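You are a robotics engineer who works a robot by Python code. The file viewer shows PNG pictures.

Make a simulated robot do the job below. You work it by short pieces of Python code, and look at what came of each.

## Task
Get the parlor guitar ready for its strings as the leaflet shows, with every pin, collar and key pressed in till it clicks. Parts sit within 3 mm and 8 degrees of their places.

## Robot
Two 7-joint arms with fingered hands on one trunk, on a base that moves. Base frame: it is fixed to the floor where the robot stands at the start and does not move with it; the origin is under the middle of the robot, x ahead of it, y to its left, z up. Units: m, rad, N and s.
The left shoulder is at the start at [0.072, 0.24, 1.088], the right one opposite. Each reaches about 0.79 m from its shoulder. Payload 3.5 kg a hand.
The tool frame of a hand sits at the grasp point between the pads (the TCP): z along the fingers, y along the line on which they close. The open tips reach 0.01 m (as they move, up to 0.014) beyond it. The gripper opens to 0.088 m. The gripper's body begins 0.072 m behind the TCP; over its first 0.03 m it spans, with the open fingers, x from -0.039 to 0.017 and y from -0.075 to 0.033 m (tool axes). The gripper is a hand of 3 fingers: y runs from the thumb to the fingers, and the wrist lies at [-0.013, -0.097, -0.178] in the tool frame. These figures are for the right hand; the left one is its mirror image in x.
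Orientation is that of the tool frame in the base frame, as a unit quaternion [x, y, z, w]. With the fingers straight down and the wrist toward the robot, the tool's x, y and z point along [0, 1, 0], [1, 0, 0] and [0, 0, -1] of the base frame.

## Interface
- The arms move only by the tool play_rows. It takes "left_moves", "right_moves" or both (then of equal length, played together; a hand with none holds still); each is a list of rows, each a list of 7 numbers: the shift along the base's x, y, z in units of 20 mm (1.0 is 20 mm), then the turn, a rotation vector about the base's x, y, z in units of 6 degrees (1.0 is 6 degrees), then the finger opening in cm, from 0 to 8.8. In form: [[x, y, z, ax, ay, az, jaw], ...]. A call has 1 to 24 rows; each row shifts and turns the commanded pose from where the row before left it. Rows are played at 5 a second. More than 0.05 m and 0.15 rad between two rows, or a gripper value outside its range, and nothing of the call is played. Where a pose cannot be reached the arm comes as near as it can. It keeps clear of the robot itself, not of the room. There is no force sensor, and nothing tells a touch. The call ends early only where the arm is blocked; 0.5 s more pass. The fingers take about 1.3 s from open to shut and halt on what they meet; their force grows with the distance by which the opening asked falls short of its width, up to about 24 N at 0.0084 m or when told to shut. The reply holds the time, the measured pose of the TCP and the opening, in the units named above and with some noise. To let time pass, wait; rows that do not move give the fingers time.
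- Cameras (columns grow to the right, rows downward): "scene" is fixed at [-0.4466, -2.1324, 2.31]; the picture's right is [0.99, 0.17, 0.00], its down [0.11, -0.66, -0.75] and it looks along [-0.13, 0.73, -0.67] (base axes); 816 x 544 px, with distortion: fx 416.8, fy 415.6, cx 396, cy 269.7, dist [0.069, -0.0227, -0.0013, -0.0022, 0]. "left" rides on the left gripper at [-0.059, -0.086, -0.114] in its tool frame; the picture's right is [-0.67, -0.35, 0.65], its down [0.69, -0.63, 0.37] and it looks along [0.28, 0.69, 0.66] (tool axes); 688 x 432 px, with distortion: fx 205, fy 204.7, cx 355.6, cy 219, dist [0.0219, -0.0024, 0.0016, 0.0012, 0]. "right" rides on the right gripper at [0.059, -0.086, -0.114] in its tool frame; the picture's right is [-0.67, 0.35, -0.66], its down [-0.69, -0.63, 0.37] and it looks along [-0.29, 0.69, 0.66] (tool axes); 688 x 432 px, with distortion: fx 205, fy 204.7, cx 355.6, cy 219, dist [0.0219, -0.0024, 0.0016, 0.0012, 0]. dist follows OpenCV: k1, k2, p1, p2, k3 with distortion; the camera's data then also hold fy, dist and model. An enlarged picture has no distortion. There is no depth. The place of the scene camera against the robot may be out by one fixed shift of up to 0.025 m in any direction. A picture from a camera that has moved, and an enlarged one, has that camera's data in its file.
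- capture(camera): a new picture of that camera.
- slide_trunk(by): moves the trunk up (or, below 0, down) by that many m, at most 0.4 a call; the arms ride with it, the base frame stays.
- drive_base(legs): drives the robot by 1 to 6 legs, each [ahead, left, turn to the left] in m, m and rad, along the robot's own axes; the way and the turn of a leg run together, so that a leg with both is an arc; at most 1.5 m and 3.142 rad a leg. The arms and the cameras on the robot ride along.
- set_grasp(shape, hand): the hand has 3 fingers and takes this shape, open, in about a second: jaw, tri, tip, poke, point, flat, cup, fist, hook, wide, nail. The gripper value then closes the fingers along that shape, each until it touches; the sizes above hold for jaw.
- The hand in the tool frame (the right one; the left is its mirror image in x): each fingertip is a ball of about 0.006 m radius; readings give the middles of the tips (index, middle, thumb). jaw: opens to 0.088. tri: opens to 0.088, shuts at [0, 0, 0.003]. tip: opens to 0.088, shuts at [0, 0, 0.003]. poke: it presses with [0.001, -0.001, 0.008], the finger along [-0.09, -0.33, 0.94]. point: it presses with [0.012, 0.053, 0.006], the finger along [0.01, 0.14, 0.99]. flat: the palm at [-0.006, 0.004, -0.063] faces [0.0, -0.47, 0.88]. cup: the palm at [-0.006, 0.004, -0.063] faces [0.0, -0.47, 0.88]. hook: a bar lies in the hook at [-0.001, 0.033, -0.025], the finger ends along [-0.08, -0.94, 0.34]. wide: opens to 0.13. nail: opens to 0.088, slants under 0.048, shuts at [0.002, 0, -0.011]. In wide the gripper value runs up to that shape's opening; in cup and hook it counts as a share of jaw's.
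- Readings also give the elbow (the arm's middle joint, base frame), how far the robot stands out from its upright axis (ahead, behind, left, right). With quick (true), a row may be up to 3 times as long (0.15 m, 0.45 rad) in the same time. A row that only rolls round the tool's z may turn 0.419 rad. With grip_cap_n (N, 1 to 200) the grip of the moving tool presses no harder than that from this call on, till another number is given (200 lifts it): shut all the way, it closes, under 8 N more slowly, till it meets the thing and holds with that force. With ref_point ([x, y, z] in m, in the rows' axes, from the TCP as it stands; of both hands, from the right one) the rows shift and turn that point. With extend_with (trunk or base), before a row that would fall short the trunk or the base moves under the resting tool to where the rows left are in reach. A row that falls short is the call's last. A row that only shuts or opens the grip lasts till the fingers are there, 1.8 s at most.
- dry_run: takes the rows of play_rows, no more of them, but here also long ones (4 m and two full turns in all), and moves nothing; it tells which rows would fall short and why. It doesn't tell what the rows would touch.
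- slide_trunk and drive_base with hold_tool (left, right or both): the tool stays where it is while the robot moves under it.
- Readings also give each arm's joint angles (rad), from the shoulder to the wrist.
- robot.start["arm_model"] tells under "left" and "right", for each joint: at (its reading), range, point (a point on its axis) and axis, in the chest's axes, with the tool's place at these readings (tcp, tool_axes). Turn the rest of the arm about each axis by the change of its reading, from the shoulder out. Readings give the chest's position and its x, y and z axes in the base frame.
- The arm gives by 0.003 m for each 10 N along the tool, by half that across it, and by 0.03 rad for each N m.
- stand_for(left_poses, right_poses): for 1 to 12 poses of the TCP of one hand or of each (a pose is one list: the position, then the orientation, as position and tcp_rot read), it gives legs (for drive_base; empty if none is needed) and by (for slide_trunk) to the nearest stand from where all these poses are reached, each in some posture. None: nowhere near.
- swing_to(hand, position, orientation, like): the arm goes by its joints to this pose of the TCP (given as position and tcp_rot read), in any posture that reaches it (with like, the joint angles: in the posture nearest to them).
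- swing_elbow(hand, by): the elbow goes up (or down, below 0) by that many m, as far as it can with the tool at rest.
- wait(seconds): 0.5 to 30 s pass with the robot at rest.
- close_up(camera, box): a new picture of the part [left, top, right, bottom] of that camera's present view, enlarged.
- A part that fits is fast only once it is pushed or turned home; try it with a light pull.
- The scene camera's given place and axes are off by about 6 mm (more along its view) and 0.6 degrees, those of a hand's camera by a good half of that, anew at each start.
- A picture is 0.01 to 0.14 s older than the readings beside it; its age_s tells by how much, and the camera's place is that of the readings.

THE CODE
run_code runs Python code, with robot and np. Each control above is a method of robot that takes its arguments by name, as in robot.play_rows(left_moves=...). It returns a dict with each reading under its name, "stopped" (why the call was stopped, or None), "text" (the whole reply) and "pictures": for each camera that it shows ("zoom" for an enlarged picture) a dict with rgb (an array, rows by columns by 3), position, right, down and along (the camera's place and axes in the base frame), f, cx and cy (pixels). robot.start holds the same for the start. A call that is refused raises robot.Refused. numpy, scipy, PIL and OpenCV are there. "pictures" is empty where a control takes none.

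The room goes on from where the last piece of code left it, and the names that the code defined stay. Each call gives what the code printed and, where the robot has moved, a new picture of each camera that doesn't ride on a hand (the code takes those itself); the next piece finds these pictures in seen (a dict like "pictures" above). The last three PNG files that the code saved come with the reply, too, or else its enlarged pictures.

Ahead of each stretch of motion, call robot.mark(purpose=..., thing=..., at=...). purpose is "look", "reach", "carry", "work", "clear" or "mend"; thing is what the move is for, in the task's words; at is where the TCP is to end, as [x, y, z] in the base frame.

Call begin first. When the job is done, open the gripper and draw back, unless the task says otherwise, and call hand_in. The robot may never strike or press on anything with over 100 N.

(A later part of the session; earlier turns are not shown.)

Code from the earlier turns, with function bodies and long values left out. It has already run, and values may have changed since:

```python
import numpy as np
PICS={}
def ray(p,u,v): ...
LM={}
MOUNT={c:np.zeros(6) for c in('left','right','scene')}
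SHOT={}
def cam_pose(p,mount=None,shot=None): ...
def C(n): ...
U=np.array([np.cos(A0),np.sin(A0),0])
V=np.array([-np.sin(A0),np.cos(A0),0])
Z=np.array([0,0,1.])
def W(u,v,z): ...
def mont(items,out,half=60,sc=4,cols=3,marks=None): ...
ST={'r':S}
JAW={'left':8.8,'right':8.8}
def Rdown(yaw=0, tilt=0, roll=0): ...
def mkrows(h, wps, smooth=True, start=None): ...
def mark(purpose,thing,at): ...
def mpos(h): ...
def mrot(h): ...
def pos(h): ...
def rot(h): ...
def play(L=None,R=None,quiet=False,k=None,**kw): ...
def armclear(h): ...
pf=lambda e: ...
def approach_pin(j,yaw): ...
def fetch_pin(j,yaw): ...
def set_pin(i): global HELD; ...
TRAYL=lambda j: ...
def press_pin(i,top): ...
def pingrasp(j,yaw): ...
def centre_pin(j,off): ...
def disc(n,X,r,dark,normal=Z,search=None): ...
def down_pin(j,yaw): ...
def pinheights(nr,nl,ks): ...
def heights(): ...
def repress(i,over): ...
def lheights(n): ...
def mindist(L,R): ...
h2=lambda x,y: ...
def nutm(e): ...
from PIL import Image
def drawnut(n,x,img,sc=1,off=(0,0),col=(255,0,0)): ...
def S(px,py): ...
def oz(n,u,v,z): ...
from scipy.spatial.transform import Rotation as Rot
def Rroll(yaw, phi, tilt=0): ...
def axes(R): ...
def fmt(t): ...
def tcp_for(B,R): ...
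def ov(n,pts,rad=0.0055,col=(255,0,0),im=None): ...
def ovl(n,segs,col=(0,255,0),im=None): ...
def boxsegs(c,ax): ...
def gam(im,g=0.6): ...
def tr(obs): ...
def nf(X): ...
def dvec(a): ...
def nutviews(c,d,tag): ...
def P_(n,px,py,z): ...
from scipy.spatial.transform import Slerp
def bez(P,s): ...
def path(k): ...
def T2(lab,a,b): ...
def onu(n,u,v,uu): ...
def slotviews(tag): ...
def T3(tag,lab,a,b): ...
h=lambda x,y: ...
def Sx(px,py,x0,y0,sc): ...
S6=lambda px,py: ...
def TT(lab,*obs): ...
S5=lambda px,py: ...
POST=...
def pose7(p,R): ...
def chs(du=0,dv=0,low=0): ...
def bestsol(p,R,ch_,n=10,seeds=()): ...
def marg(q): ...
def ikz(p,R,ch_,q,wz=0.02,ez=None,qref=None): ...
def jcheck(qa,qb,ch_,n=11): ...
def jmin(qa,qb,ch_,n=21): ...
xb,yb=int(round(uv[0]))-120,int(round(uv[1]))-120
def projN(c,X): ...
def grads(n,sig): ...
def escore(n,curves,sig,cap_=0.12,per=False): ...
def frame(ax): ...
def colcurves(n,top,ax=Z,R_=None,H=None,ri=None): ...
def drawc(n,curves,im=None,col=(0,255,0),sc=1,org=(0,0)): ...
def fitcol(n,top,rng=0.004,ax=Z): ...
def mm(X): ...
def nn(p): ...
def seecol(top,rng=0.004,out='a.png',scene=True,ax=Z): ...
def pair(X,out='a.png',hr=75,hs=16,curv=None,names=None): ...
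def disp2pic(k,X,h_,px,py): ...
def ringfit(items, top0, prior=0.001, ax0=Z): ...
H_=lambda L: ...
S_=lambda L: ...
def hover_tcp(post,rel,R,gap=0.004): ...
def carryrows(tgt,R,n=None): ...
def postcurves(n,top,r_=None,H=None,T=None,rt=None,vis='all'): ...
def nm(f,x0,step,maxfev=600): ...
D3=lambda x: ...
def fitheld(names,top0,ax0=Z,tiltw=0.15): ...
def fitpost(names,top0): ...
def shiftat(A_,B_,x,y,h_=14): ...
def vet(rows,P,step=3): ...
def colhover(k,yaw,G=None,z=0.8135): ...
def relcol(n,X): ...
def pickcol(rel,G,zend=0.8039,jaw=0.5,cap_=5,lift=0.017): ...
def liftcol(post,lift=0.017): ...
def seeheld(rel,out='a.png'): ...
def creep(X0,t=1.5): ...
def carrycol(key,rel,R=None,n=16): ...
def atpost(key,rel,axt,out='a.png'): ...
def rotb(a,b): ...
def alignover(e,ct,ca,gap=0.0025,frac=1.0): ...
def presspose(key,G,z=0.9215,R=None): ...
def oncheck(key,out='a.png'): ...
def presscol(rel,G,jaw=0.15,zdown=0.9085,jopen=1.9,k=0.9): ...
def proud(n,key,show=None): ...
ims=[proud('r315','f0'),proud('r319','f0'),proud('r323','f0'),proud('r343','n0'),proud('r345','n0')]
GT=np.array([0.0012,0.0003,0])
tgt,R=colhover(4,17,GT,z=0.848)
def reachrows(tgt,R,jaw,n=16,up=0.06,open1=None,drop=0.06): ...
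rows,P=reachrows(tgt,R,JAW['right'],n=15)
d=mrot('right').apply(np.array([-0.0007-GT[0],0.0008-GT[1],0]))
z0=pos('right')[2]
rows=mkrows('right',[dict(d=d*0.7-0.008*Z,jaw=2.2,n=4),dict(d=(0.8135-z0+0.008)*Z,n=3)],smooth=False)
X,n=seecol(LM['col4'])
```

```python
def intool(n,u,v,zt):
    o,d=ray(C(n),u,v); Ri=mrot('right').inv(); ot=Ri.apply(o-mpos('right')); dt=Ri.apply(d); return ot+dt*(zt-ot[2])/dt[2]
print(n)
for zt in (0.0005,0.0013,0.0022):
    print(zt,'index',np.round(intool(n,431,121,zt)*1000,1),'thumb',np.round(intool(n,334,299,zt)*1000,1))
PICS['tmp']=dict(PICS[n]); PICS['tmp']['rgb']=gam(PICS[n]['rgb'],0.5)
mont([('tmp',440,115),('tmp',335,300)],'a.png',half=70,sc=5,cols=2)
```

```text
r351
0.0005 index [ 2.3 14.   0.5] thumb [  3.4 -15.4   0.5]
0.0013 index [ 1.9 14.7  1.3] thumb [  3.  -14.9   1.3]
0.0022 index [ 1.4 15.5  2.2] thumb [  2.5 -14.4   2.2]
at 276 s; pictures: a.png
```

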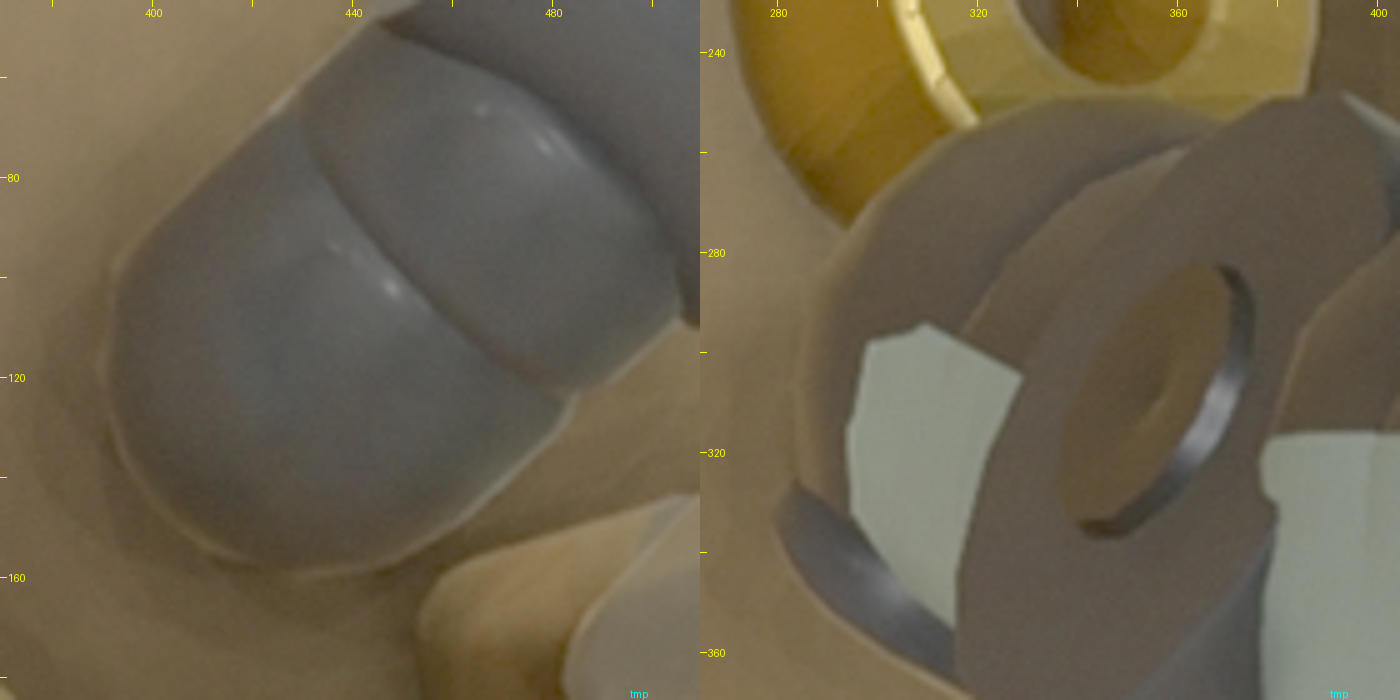

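```python
GT=np.array([0.0017,0.0003,0])
rel=relcol(n,X)
pickcol(rel,GT,zend=0.8028,jaw=0.7,cap_=7)
HT=np.array([0.0017,0.0003,0.0001])
names=pair(X-0.003*Z,hr=100,hs=18,out='b.png')
if 0.008<ST['r']['right_opening']<0.0155:
    liftcol(POST['f1'])
    HREL2,HAX=seeheld(HT)
```

```text
right meas [1024.5   51.6  805.9] est [1022.7   51.2  802.8] drot [ 0.13 -0.46 -0.  ] open 0.015 elbow [ 0.654 -0.066  0.964] q [1.855, 0.974, -1.223, 0.923, 1.85, -1.148, 0.4] t 277.4
[[0.0005, 0.0109, 0.0038], [-0.0066, -0.0029, -0.0422], [-0.0003, -0.01, 0.0019]] 0.015
right meas [1022.1   50.4  817.6] est [1022.7   51.2  819.8] drot [ 0.02 -0.06 -0.  ] open 0.0082 elbow [ 0.652 -0.065  0.973] q [1.878, 0.981, -1.216, 0.923, 1.868, -1.189, 0.41] t 278.3
[[0.0013, 0.0049, 0.0017], [-0.0074, -0.0032, -0.0485], [0.001, -0.0062, 0.0014]] 0.0082
held [1018.7   51.4  818.2] [-0.441 -0.294  0.848] tilt 32.0 score 0.52 tool [ 2.  -3.  -0.6]
at 278 s; pictures: scene, b.png, a.png
```

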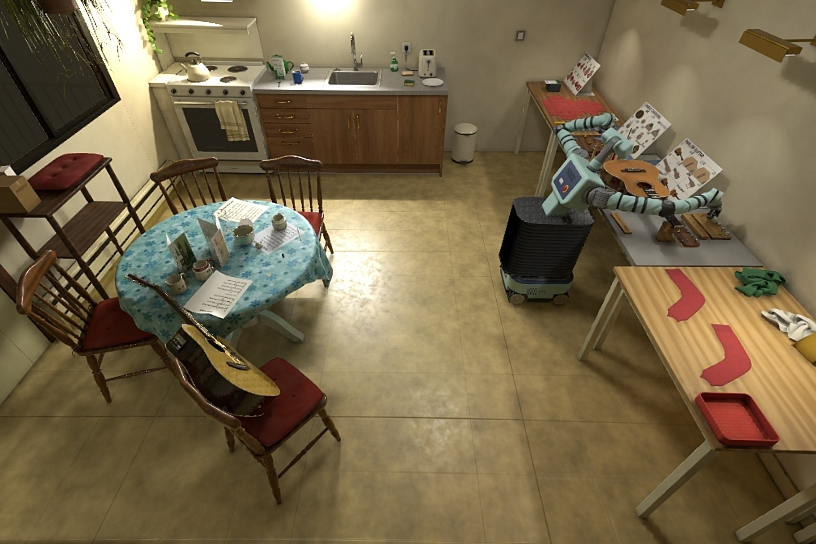

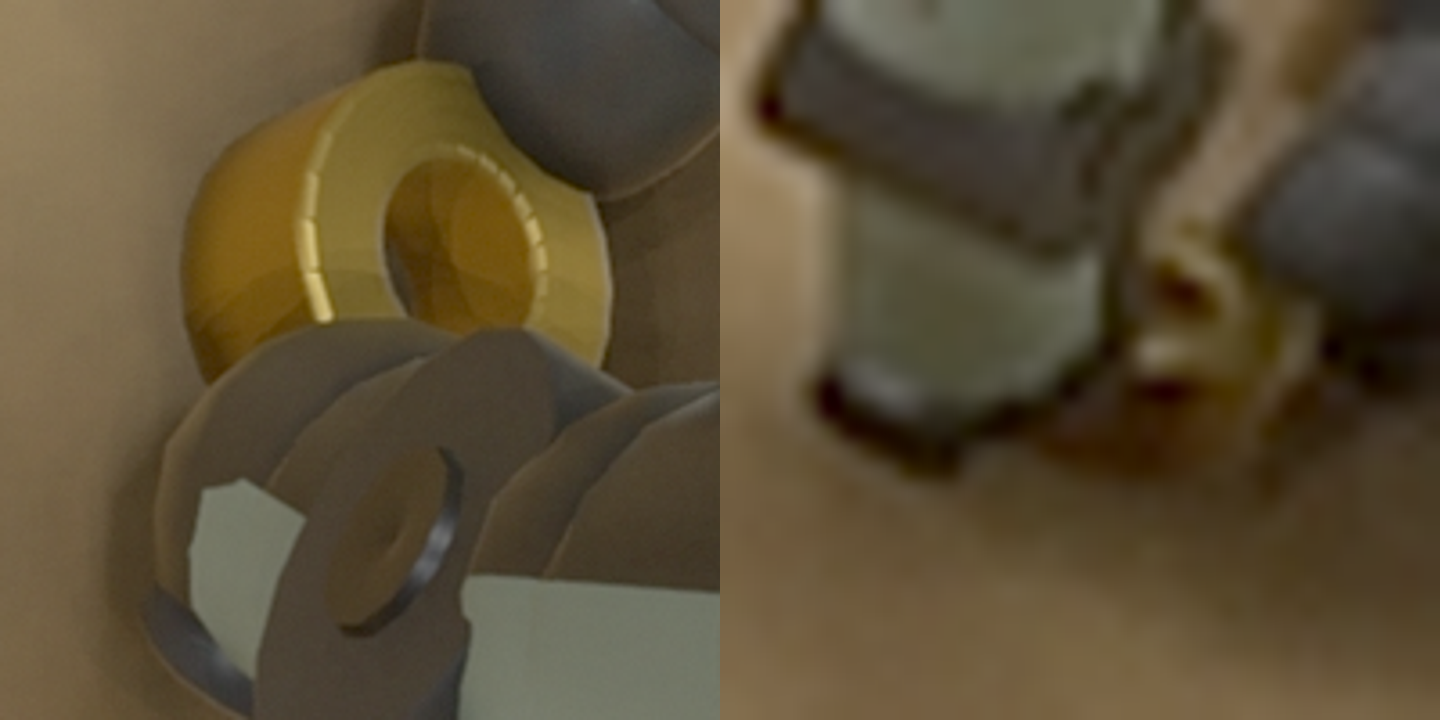

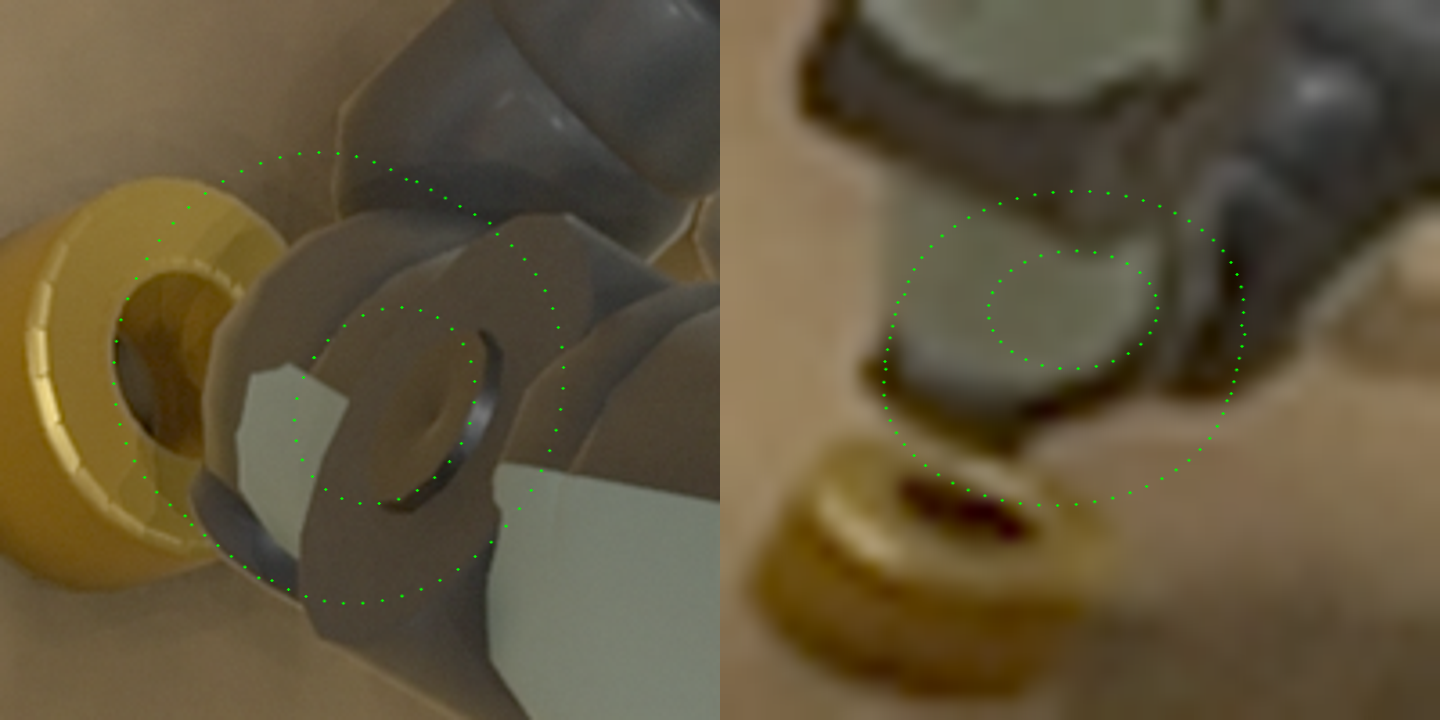

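```python
mark('mend','collar',LM['col4'])
Rk=Rdown(17,-2.5); print(axes(Rk))
z0=pos('right')[2]
rows=mkrows('right',[dict(d=-0.002*Z,R=Rk,jaw=2.1,n=2),dict(d=(0.8125-z0+0.002)*Z,n=1)],smooth=False)
play(R=rows); print(ST['r']['right_fingertips'],ST['r']['right_opening'])
X,n=seecol(LM['col4'])
print(np.round(relcol(n,X)*1000,1))
```

```text
[[-0.292  0.956  0.   ]
 [ 0.955  0.292 -0.044]
 [-0.042 -0.013 -0.999]]
right meas [1023.3   52.4  812.1] est [1022.5   51.   812.5] drot [-0.3  -0.43 -0.  ] open 0.0197 elbow [ 0.658 -0.054  0.974] q [1.887, 0.942, -1.22, 0.86, 1.885, -1.232, 0.394] t 279.3
[[0.0002, 0.0162, 0.0029], [-0.0075, -0.0031, -0.0398], [0.0004, -0.0168, 0.0027]] 0.0197
collar [1022.4   52.4  804.2] score 0.66 in tool [ 0.4 -0.5  7.9]
[ 0.2 -0.3  8.2]
at 279 s; pictures: scene, a.png
```

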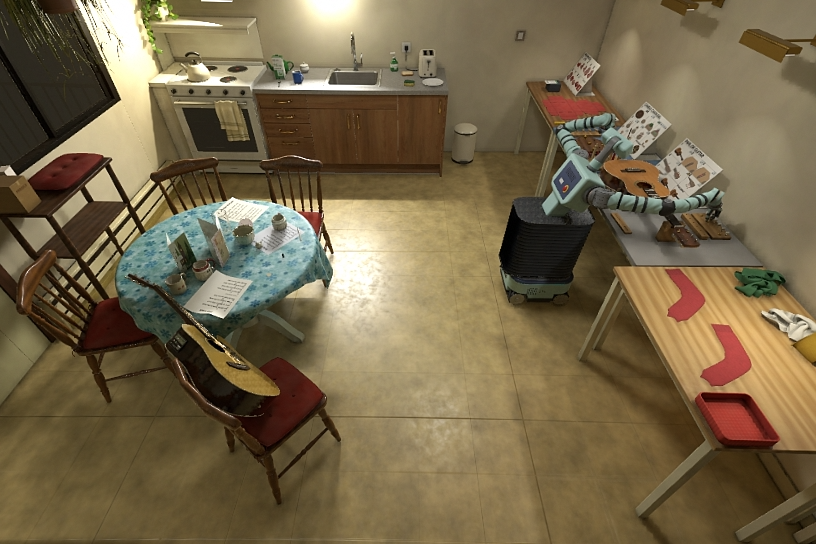

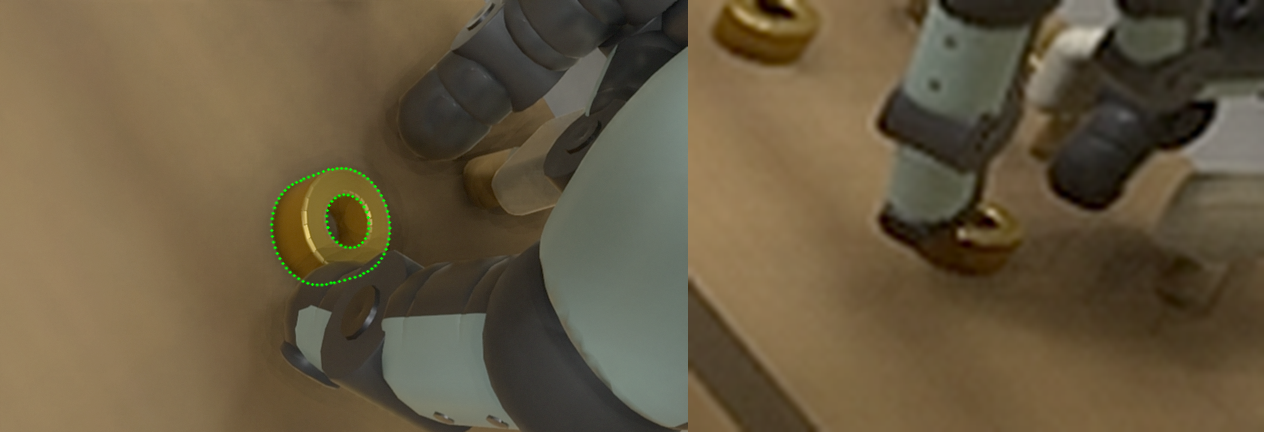

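```python
r=robot.capture(camera='right'); p=r['pictures']['right']
print([k for k in r.keys()][:12])
def camM(p): return np.column_stack([p['right'],p['down'],p['along']])
if 'right_position' in r:
    Rt=Rot.from_quat(r['right_tcp_rot']); pt_=np.array(r['right_position'])
    print(np.round(Rt.inv().apply(np.array(p['position'])-pt_),4)); print(np.round(Rt.inv().as_matrix()@camM(p),4))
    print(mm(pt_),mm(mpos('right')))
print(np.round(camM(p),4)); print(np.round(camM(PICS[n]),4)); print(PICS[n]['position'],p['position'],PICS[n]['cx'],PICS[n]['cy'],PICS[n]['f'])
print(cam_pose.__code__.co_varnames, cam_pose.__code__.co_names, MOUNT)
print(PICS[n].get('_R'))
```

```text
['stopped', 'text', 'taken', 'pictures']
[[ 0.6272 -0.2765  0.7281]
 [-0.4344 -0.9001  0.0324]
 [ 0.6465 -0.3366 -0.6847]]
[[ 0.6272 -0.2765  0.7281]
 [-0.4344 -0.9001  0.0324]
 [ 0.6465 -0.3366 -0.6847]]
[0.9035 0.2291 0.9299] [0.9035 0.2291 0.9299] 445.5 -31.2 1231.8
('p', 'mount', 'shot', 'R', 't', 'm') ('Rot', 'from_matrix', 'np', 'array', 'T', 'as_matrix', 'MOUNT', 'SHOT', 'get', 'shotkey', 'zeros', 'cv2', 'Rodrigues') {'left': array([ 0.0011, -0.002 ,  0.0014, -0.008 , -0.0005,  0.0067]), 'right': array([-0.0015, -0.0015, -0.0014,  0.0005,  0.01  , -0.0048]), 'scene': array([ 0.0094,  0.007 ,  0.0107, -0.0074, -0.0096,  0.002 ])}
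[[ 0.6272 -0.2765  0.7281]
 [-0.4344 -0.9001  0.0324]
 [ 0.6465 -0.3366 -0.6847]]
at 279 s; pictures: none, as the robot has not moved
```

```python
Mraw_now=mrot('right').inv().as_matrix()@camM(PICS[n])
ps=robot.start['pictures']['right']; Mraw_st=Rot.from_quat(robot.start['right_tcp_rot']).inv().as_matrix()@camM(ps)
Mnom=np.array([[-0.67,0.35,-0.66],[-0.69,-0.63,0.37],[-0.29,0.69,0.66]]).T
print(np.round(Mraw_now,3)); print(np.round(Mraw_st,3))
MRAW=Rot.from_matrix(np.array([Mraw_now,Mraw_st,Mnom])).mean()
CRAW=np.array([0.059,-0.086,-0.114]); print(Rot.from_quat(robot.start['right_tcp_rot']).inv().apply(np.array(ps['position'])-np.array(robot.start['right_position'])), mrot('right').inv().apply(np.array(PICS[n]['position'])-mpos('right')))
def tcp_of(n):
    p=PICS[n]; Rt=Rot.from_matrix(camM(p))*MRAW.inv(); return np.array(p['position'])-Rt.apply(CRAW),Rt
def relof(n,X):
    p,Rt=tcp_of(n); return Rt.inv().apply(X-p)
def intool(n,u,v,zt):
    o,d=ray(C(n),u,v); p,Rt=tcp_of(n); ot=Rt.inv().apply(o-p); dt=Rt.inv().apply(d); return ot+dt*(zt-ot[2])/dt[2]
print('shot',[k for k in SHOT][-3:] if isinstance(SHOT,dict) else None)
for zt in (0.0013,0.002): print('index',np.round(intool('r351',434,117,zt)*1000,1),'thumb',np.round(intool('r351',341,307,zt)*1000,1))
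for k in ('r351',n): 
    Xk,s=fitcol(k,LM['col4']); print(k,mm(tcp_of(k)[0]),np.round(relof(k,Xk)*1000,1))
print('cam in tool',np.round(relof(n,np.array(C(n)['position']))*1000,1))
```

```text
[[-0.67  -0.685 -0.285]
 [ 0.349 -0.63   0.694]
 [-0.655  0.366  0.661]]
[[-0.669 -0.686 -0.285]
 [ 0.348 -0.628  0.696]
 [-0.656  0.367  0.659]]
[ 0.0595 -0.0864 -0.1141] [ 0.0581 -0.0858 -0.115 ]
shot [('right', np.float64(0.4636), np.float64(-0.0056), np.float64(0.9473), np.float64(0.1746), np.float64(0.7321), np.float64(-0.6585)), ('right', np.float64(0.4649), np.float64(-0.0031), np.float64(0.9172), np.float64(0.1688), np.float64(0.7339), np.float64(-0.6579)), ('right', np.float64(0.734), np.float64(0.1243), np.float64(1.0943), np.float64(0.7272), np.float64(-0.1724), np.float64(-0.6644))]
index [ 0.1 15.6  1.3] thumb [  0.1 -15.4   1.3]
index [-0.3 16.3  2. ] thumb [ -0.3 -14.9   2. ]
r351 [1023.3   51.9  812.9] [ 0.9 -0.7  8.7]
r359 [1023.6   51.6  813. ] [ 1.2 -0.6  8.8]
cam in tool [  61.4  -86.5 -114.5]
at 279 s; pictures: none, as the robot has not moved
```

```python
GT=np.array([0.0002,0.0000,0])
def relcol(n,X):
    p,Rt=tcp_of(n)
    ztrue=0.5*(pos('right')[2]+0.0006)+0.25*mpos('right')[2]+0.25*p[2]
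    o=np.array(C(n)['position']); zt=p[2]-(ztrue-0.8042)
    X2=o+(X-o)*(zt-o[2])/(X[2]-o[2])
    print('z true',round(ztrue*1000,1)); return relof(n,X2)
rel=relcol(n,X); print(np.round(rel*1000,1))
relv=rel-rel[2]*rot('right').inv().apply(-Z)
pickcol(relv,GT,zend=0.8043,jaw=0.7,cap_=5)
names=pair(X-0.003*Z,hr=100,hs=18,out='b.png'); print(mm(tcp_of(names[0])[0]))
```

```text
z true 812.8
[ 1.3 -0.7  8.6]
right meas [1023.8   52.4  806.3] est [1021.4   52.   804.3] drot [-0.05 -0.47 -0.  ] open 0.0081 elbow [ 0.659 -0.055  0.973] q [1.88, 0.935, -1.255, 0.855, 1.895, -1.194, 0.382] t 281.5
[[0.0001, 0.0136, 0.004], [-0.0063, -0.0027, -0.0449], [0.0, -0.0093, 0.0013]] 0.0081
[1022.1   53.7  806.6]
at 281 s; pictures: scene, b.png
```

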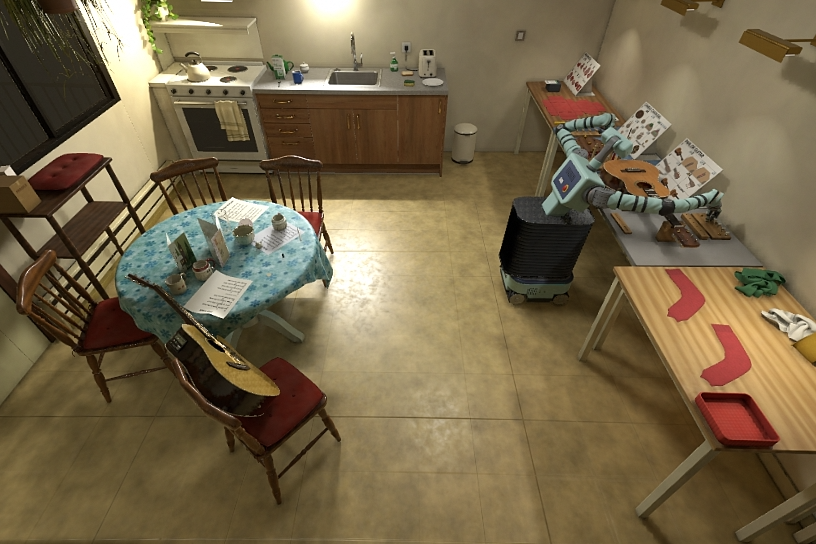

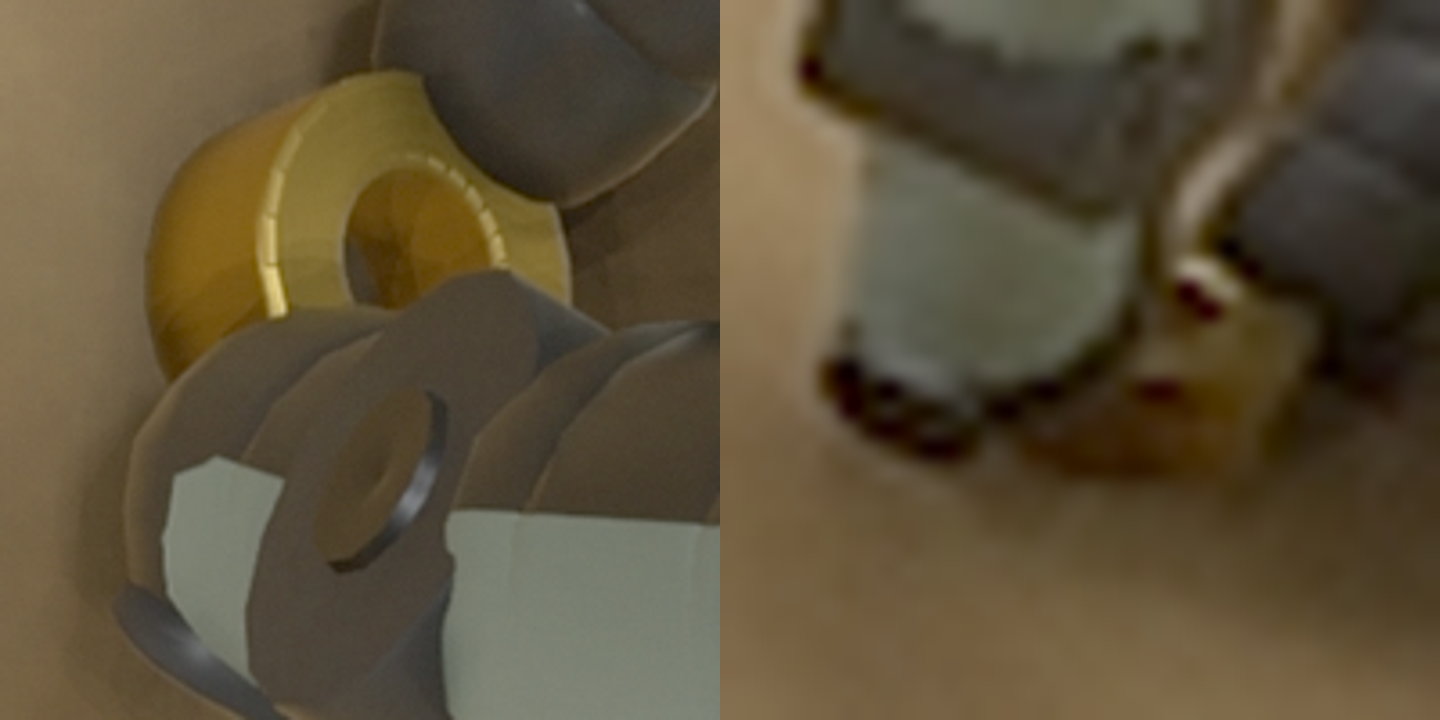

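```python
n=names[0]; Xd=X-0.003*Z
Xf,s=fitcol(n,LM['col4']); print(mm(Xf),s)
def planept(px,py,z): return oz(n,*disp2pic(n,Xd,100,px,py),z)
pts=np.array([planept(*p,Xf[2]) for p in [(422,80),(440,125),(480,172),(520,195),(555,205)]])
Rt=tcp_of(n)[1]
P2=np.array([Rt.inv().apply(p-Xf)[:2] for p in pts])*1000; print(np.round(P2,1))
A=np.c_[2*P2,np.ones(len(P2))]; sol=np.linalg.lstsq(A,(P2**2).sum(1),rcond=None)[0]; print('circle',np.round(sol[:2],1),np.sqrt(sol[2]+sol[:2]@sol[:2]))
for h_ in (-1,0,1,2,3):
    print(h_,'index',np.round(Rt.inv().apply(planept(528,52,Xf[2]+h_/1000)-Xf)*1000,1),'thumb',np.round(Rt.inv().apply(planept(332,512,Xf[2]+h_/1000)-Xf)*1000,1))
print(np.round(relof(n,Xf)*1000,1))
```

```text
[1024.9   54.4  804.2] 0.4786925522948517
[[ 3.5  5.6]
 [ 2.   4.7]
 [-0.3  4.4]
 [-2.2  4.9]
 [-3.6  5.7]]
circle [ 0.1 10.2] 5.7901967639664385
-1 index [-0.3 10.7  0.6] thumb [-1.7 -9.5  1.3]
0 index [ 0.2  9.9 -0.4] thumb [ -1.2 -10.2   0.4]
1 index [ 0.7  9.1 -1.3] thumb [ -0.7 -10.8  -0.6]
2 index [ 1.3  8.2 -2.3] thumb [ -0.1 -11.5  -1.6]
3 index [ 1.8  7.4 -3.3] thumb [  0.4 -12.2  -2.6]
[-0.2  3.   2.3]
at 281 s; pictures: none, as the robot has not moved
```

```python
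mark('carry','collar',POST['f1'])
rows=mkrows('right',[dict(d=0.004*Z,n=1),dict(d=0.008*Z,n=1)],smooth=False)
play(R=rows,k=0.2); print(ST['r']['right_fingertips'],ST['r']['right_opening'])
X0=mpos('right')+mrot('right').apply([0,0.002,0.004])
n1=pair(X0,hr=100,hs=18,out='a.png')
r=robot.wait(seconds=2); ST['r']=r; print(r['right_fingertips'],r['right_opening'])
n2=pair(X0,hr=100,hs=18,out='b.png')
```

```text
right meas [1023.3   52.8  816.7] est [1021.4   52.   816.3] drot [-0.24 -0.16 -0.  ] open 0.0053 elbow [ 0.659 -0.053  0.979] q [1.899, 0.937, -1.248, 0.848, 1.906, -1.225, 0.387] t 282.4
[[0.0007, 0.0076, 0.0029], [-0.0063, -0.0027, -0.0449], [-0.0003, -0.006, 0.0014]] 0.0053
[[0.0013, 0.0098, 0.004], [-0.008, -0.0026, -0.0409], [0.0002, -0.0095, 0.0031]] 0.0059
at 284 s; pictures: scene, a.png, b.png
```

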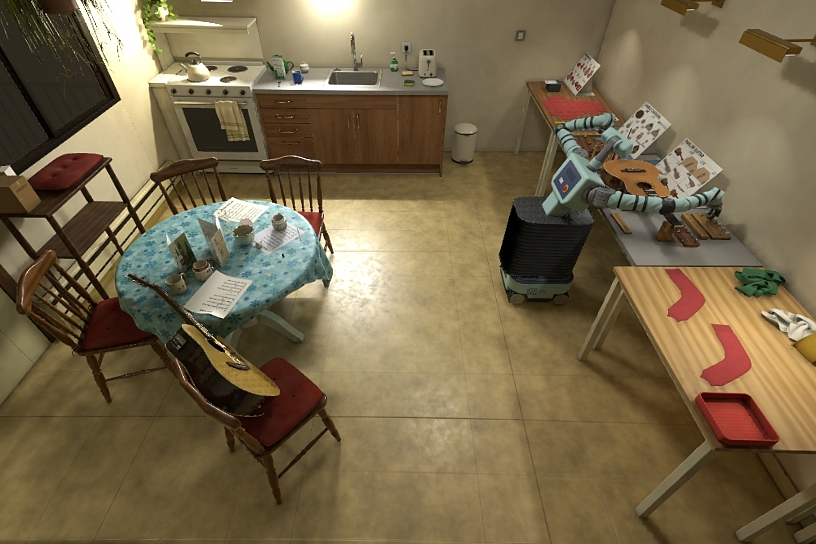

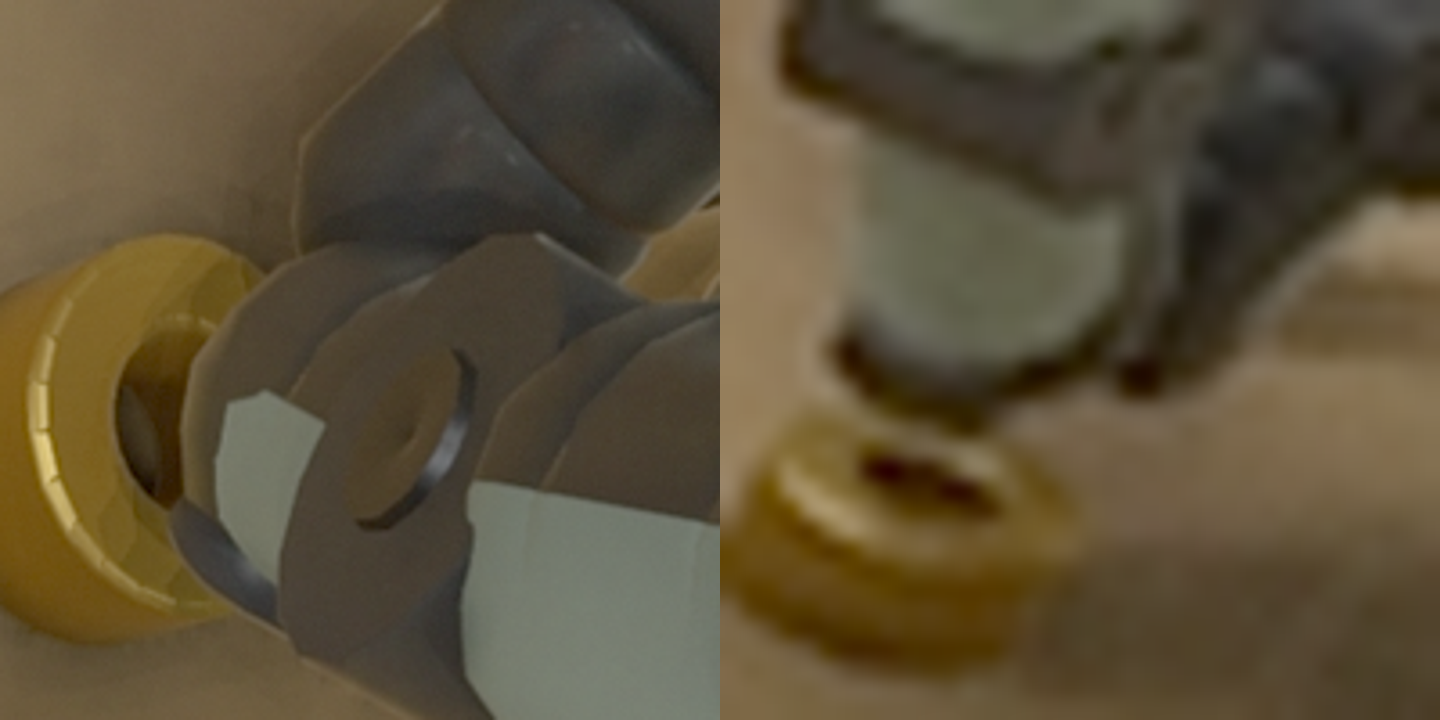

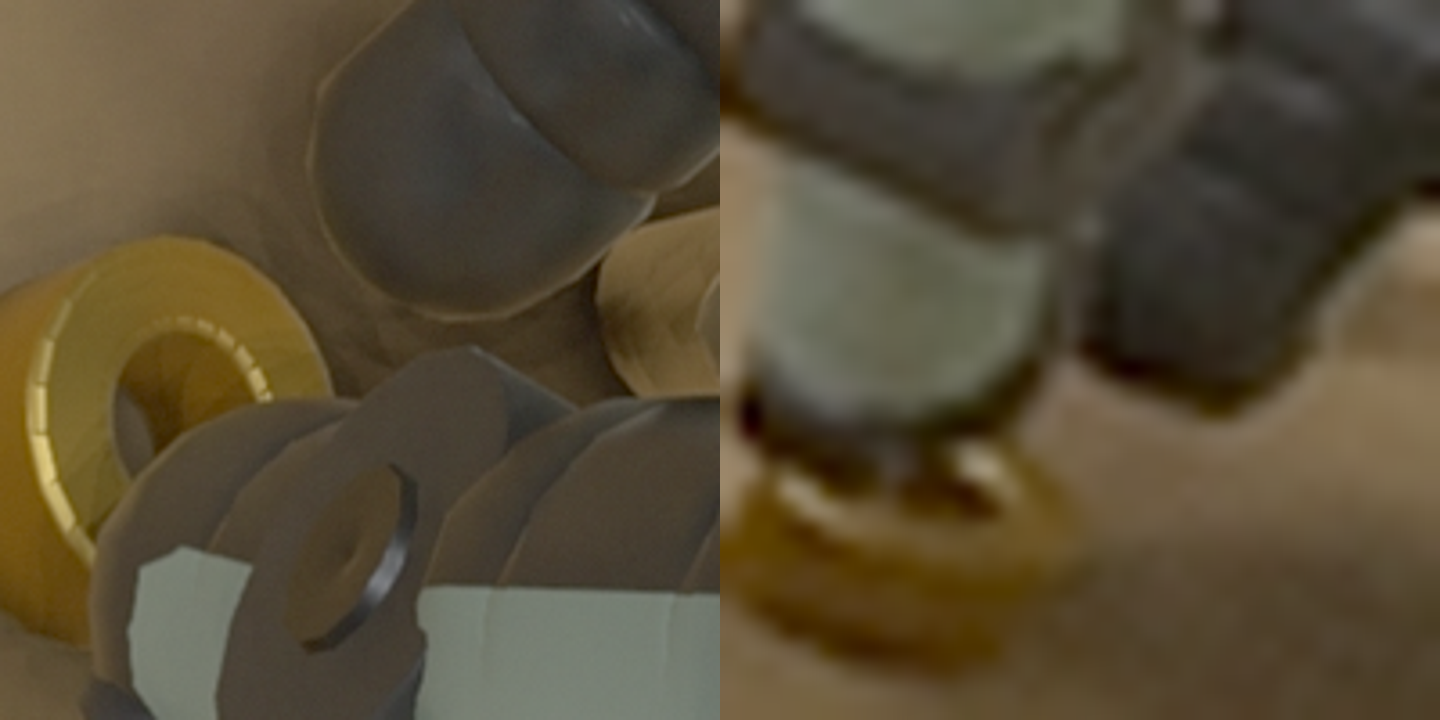

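```python
Xf,s=fitcol(n2[0],LM['col4']); print(mm(Xf),s,np.round(relof(n2[0],Xf)*1000,1))
rel=relcol(n2[0],Xf); relv=rel-rel[2]*rot('right').inv().apply(-Z); print(np.round(relv*1000,1))
def dragcol(relv,du,dv,yaw0,yaw1,zd=0.8062,pre=True):
    d=rot('right').apply(np.array([relv[0]-GT[0],relv[1]-GT[1],0])); d[2]=0
    p0=pos('right'); p1=p0+d; p1[2]=zd
    wp=([dict(p=(p0+p1)/2+0.002*Z,R=Rdown(yaw0,2),jaw=2.0,n=2)] if pre else [])+[dict(p=p1,R=Rdown(yaw0,2),n=2),dict(d=0*Z,jaw=1.0,n=1),dict(p=p1+du*U+dv*V,R=Rdown(yaw1,2),n=6)]
    rows=mkrows('right',wp,smooth=False)
    play(R=rows,k=0.3,grip_cap_n=2.5); print(ST['r']['right_fingertips'],ST['r']['right_opening'])
mark('mend','collar',W(0.978,0.053,0.805))
dragcol(relv,0.9795-1.0225,0,17,5)
X,n=seecol(W(0.9795,0.053,0.8042),rng=0.005)
names=pair(X-0.003*Z,hr=200,hs=30,out='b.png')
```

```text
[1023.7   53.5  804.2] 0.5444498865041844 [ 0.2  1.  12.7]
z true 816.9
[0.2 0.4 0. ]
right meas [978.5  51.7 806.3] est [979.1  52.3 806.2] drot [-0.32  0.13  0.05] open 0.0109 elbow [ 0.621 -0.109  0.989] q [1.868, 1.162, -1.344, 1.353, 1.613, -1.136, 0.96] t 287.7
[[0.0006, 0.0113, 0.0028], [-0.0068, -0.0034, -0.0438], [-0.0001, -0.0118, 0.0021]] 0.0109
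collar [979.4  52.8 804.2] score 0.48 in tool [1.1 0.9 2.1]
at 288 s; pictures: scene, a.png, b.png
```

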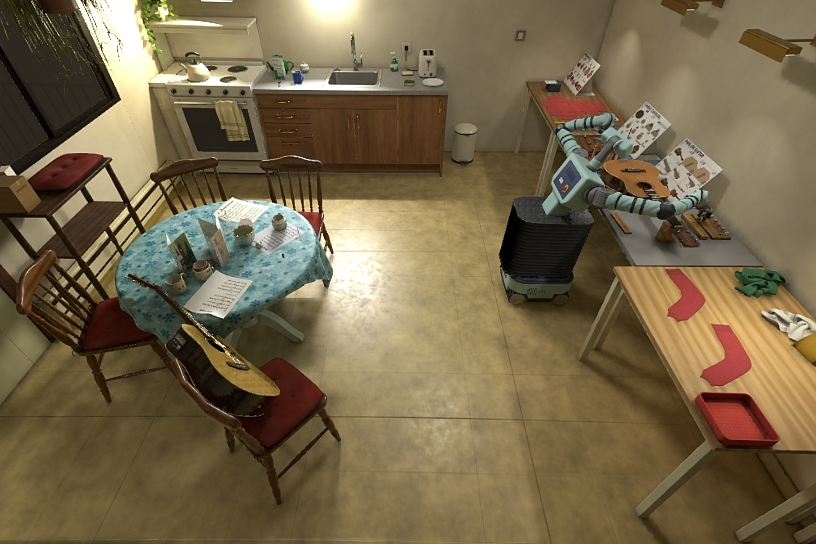

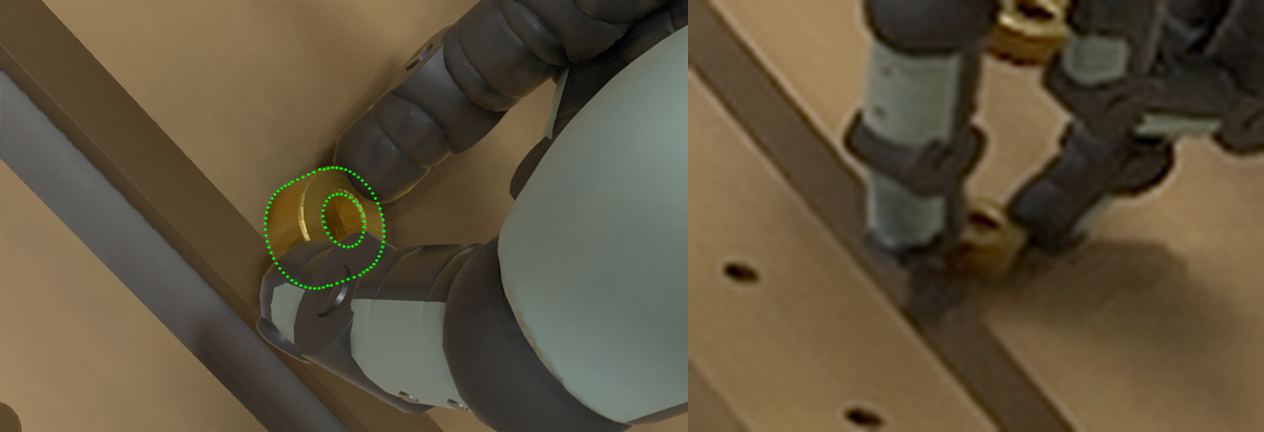

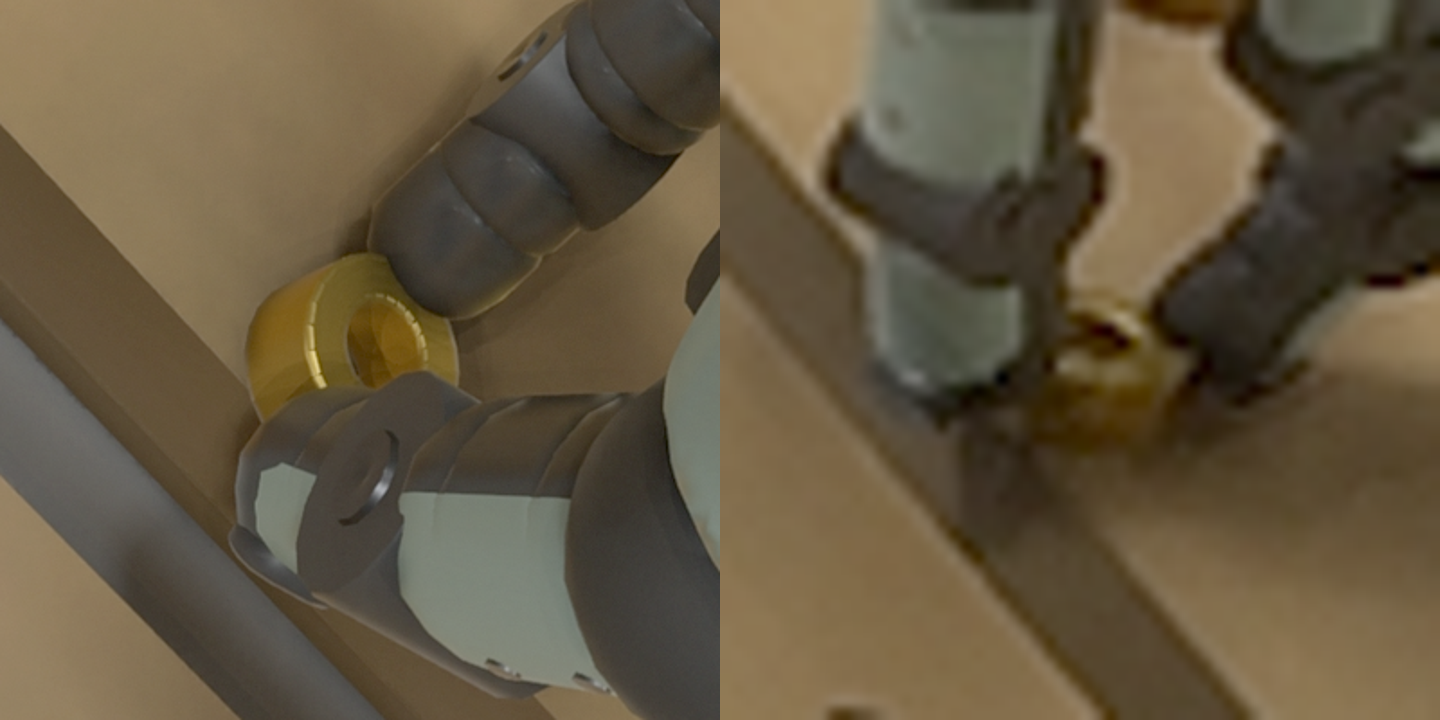

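```python
nn_=names[0]
E=[oz(nn_,*disp2pic(nn_,X-0.003*Z,200,*p),0.7967) for p in [(2,128),(120,255),(245,388)]]
Xf,s=fitcol(nn_,X); print([mm(e) for e in E],mm(Xf))
print(mm(LM['key2']),[mm(oz('s237',*Sx(662,1004,xb,yb,5),0.7967))])
```

```text
[array([974. ,  82.3, 796.7]), array([973.9,  70.3, 796.7]), array([973.9,  57.2, 796.7])] [979.4  52.8 804.2]
[1051.2   40.1  815.4] [array([973.9, -97.3, 796.7])]
at 288 s; pictures: none, as the robot has not moved
```

```python
def edgegrip(du,yaw,pitch=10,z=0.8033,cap_=5):
    p0=pos('right')+du*U; p1=p0.copy(); p1[2]=z
    wp=[dict(p=p0,n=1),dict(d=0*Z,jaw=1.8,n=1),dict(p=p1-0.0003*U,R=Rdown(yaw,pitch),n=2),dict(d=0*Z,jaw=0.7,n=1),dict(d=0*Z,n=1)]
    play(R=mkrows('right',wp,smooth=False),k=0,grip_cap_n=cap_); print(ST['r']['right_fingertips'],ST['r']['right_opening'])
print(axes(Rdown(5,10)))
edgegrip(-0.0013,5)
names=pair(X-0.003*Z,hr=100,hs=18,out='a.png')
if ST['r']['right_opening']<0.0128:
    mark('carry','collar',POST['f1'])
    rows=mkrows('right',[dict(d=0.004*Z,n=1),dict(d=0.014*Z,n=1)],smooth=False)
    play(R=rows,k=0.2); print(ST['r']['right_fingertips'],ST['r']['right_opening'])
    X0=mpos('right')+mrot('right').apply([0,0.0,0.002])
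    n1=pair(X0,hr=100,hs=18,out='b.png')
```

```text
[[-0.087  0.996  0.   ]
 [ 0.981  0.086  0.174]
 [ 0.173  0.015 -0.985]]
right meas [977.2  51.1 804.4] est [977.3  52.1 803.3] drot [ 0.16 -0.22 -0.05] open 0.011 elbow [ 0.608 -0.13   0.983] q [1.808, 1.23, -1.33, 1.499, 1.37, -0.995, 1.098] t 291.4
[[0.0013, 0.0097, 0.0036], [-0.0071, -0.0025, -0.0483], [-0.0001, -0.0118, 0.0021]] 0.011
right meas [978.6  52.  820.7] est [977.3  52.1 821.3] drot [ 0.16 -0.05 -0.05] open 0.0109 elbow [ 0.606 -0.127  0.991] q [1.871, 1.244, -1.36, 1.497, 1.426, -1.016, 1.084] t 292.3
[[0.0013, 0.0097, 0.0036], [-0.0071, -0.0025, -0.0483], [-0.0001, -0.0118, 0.0021]] 0.0109
at 292 s; pictures: scene, a.png, b.png
```

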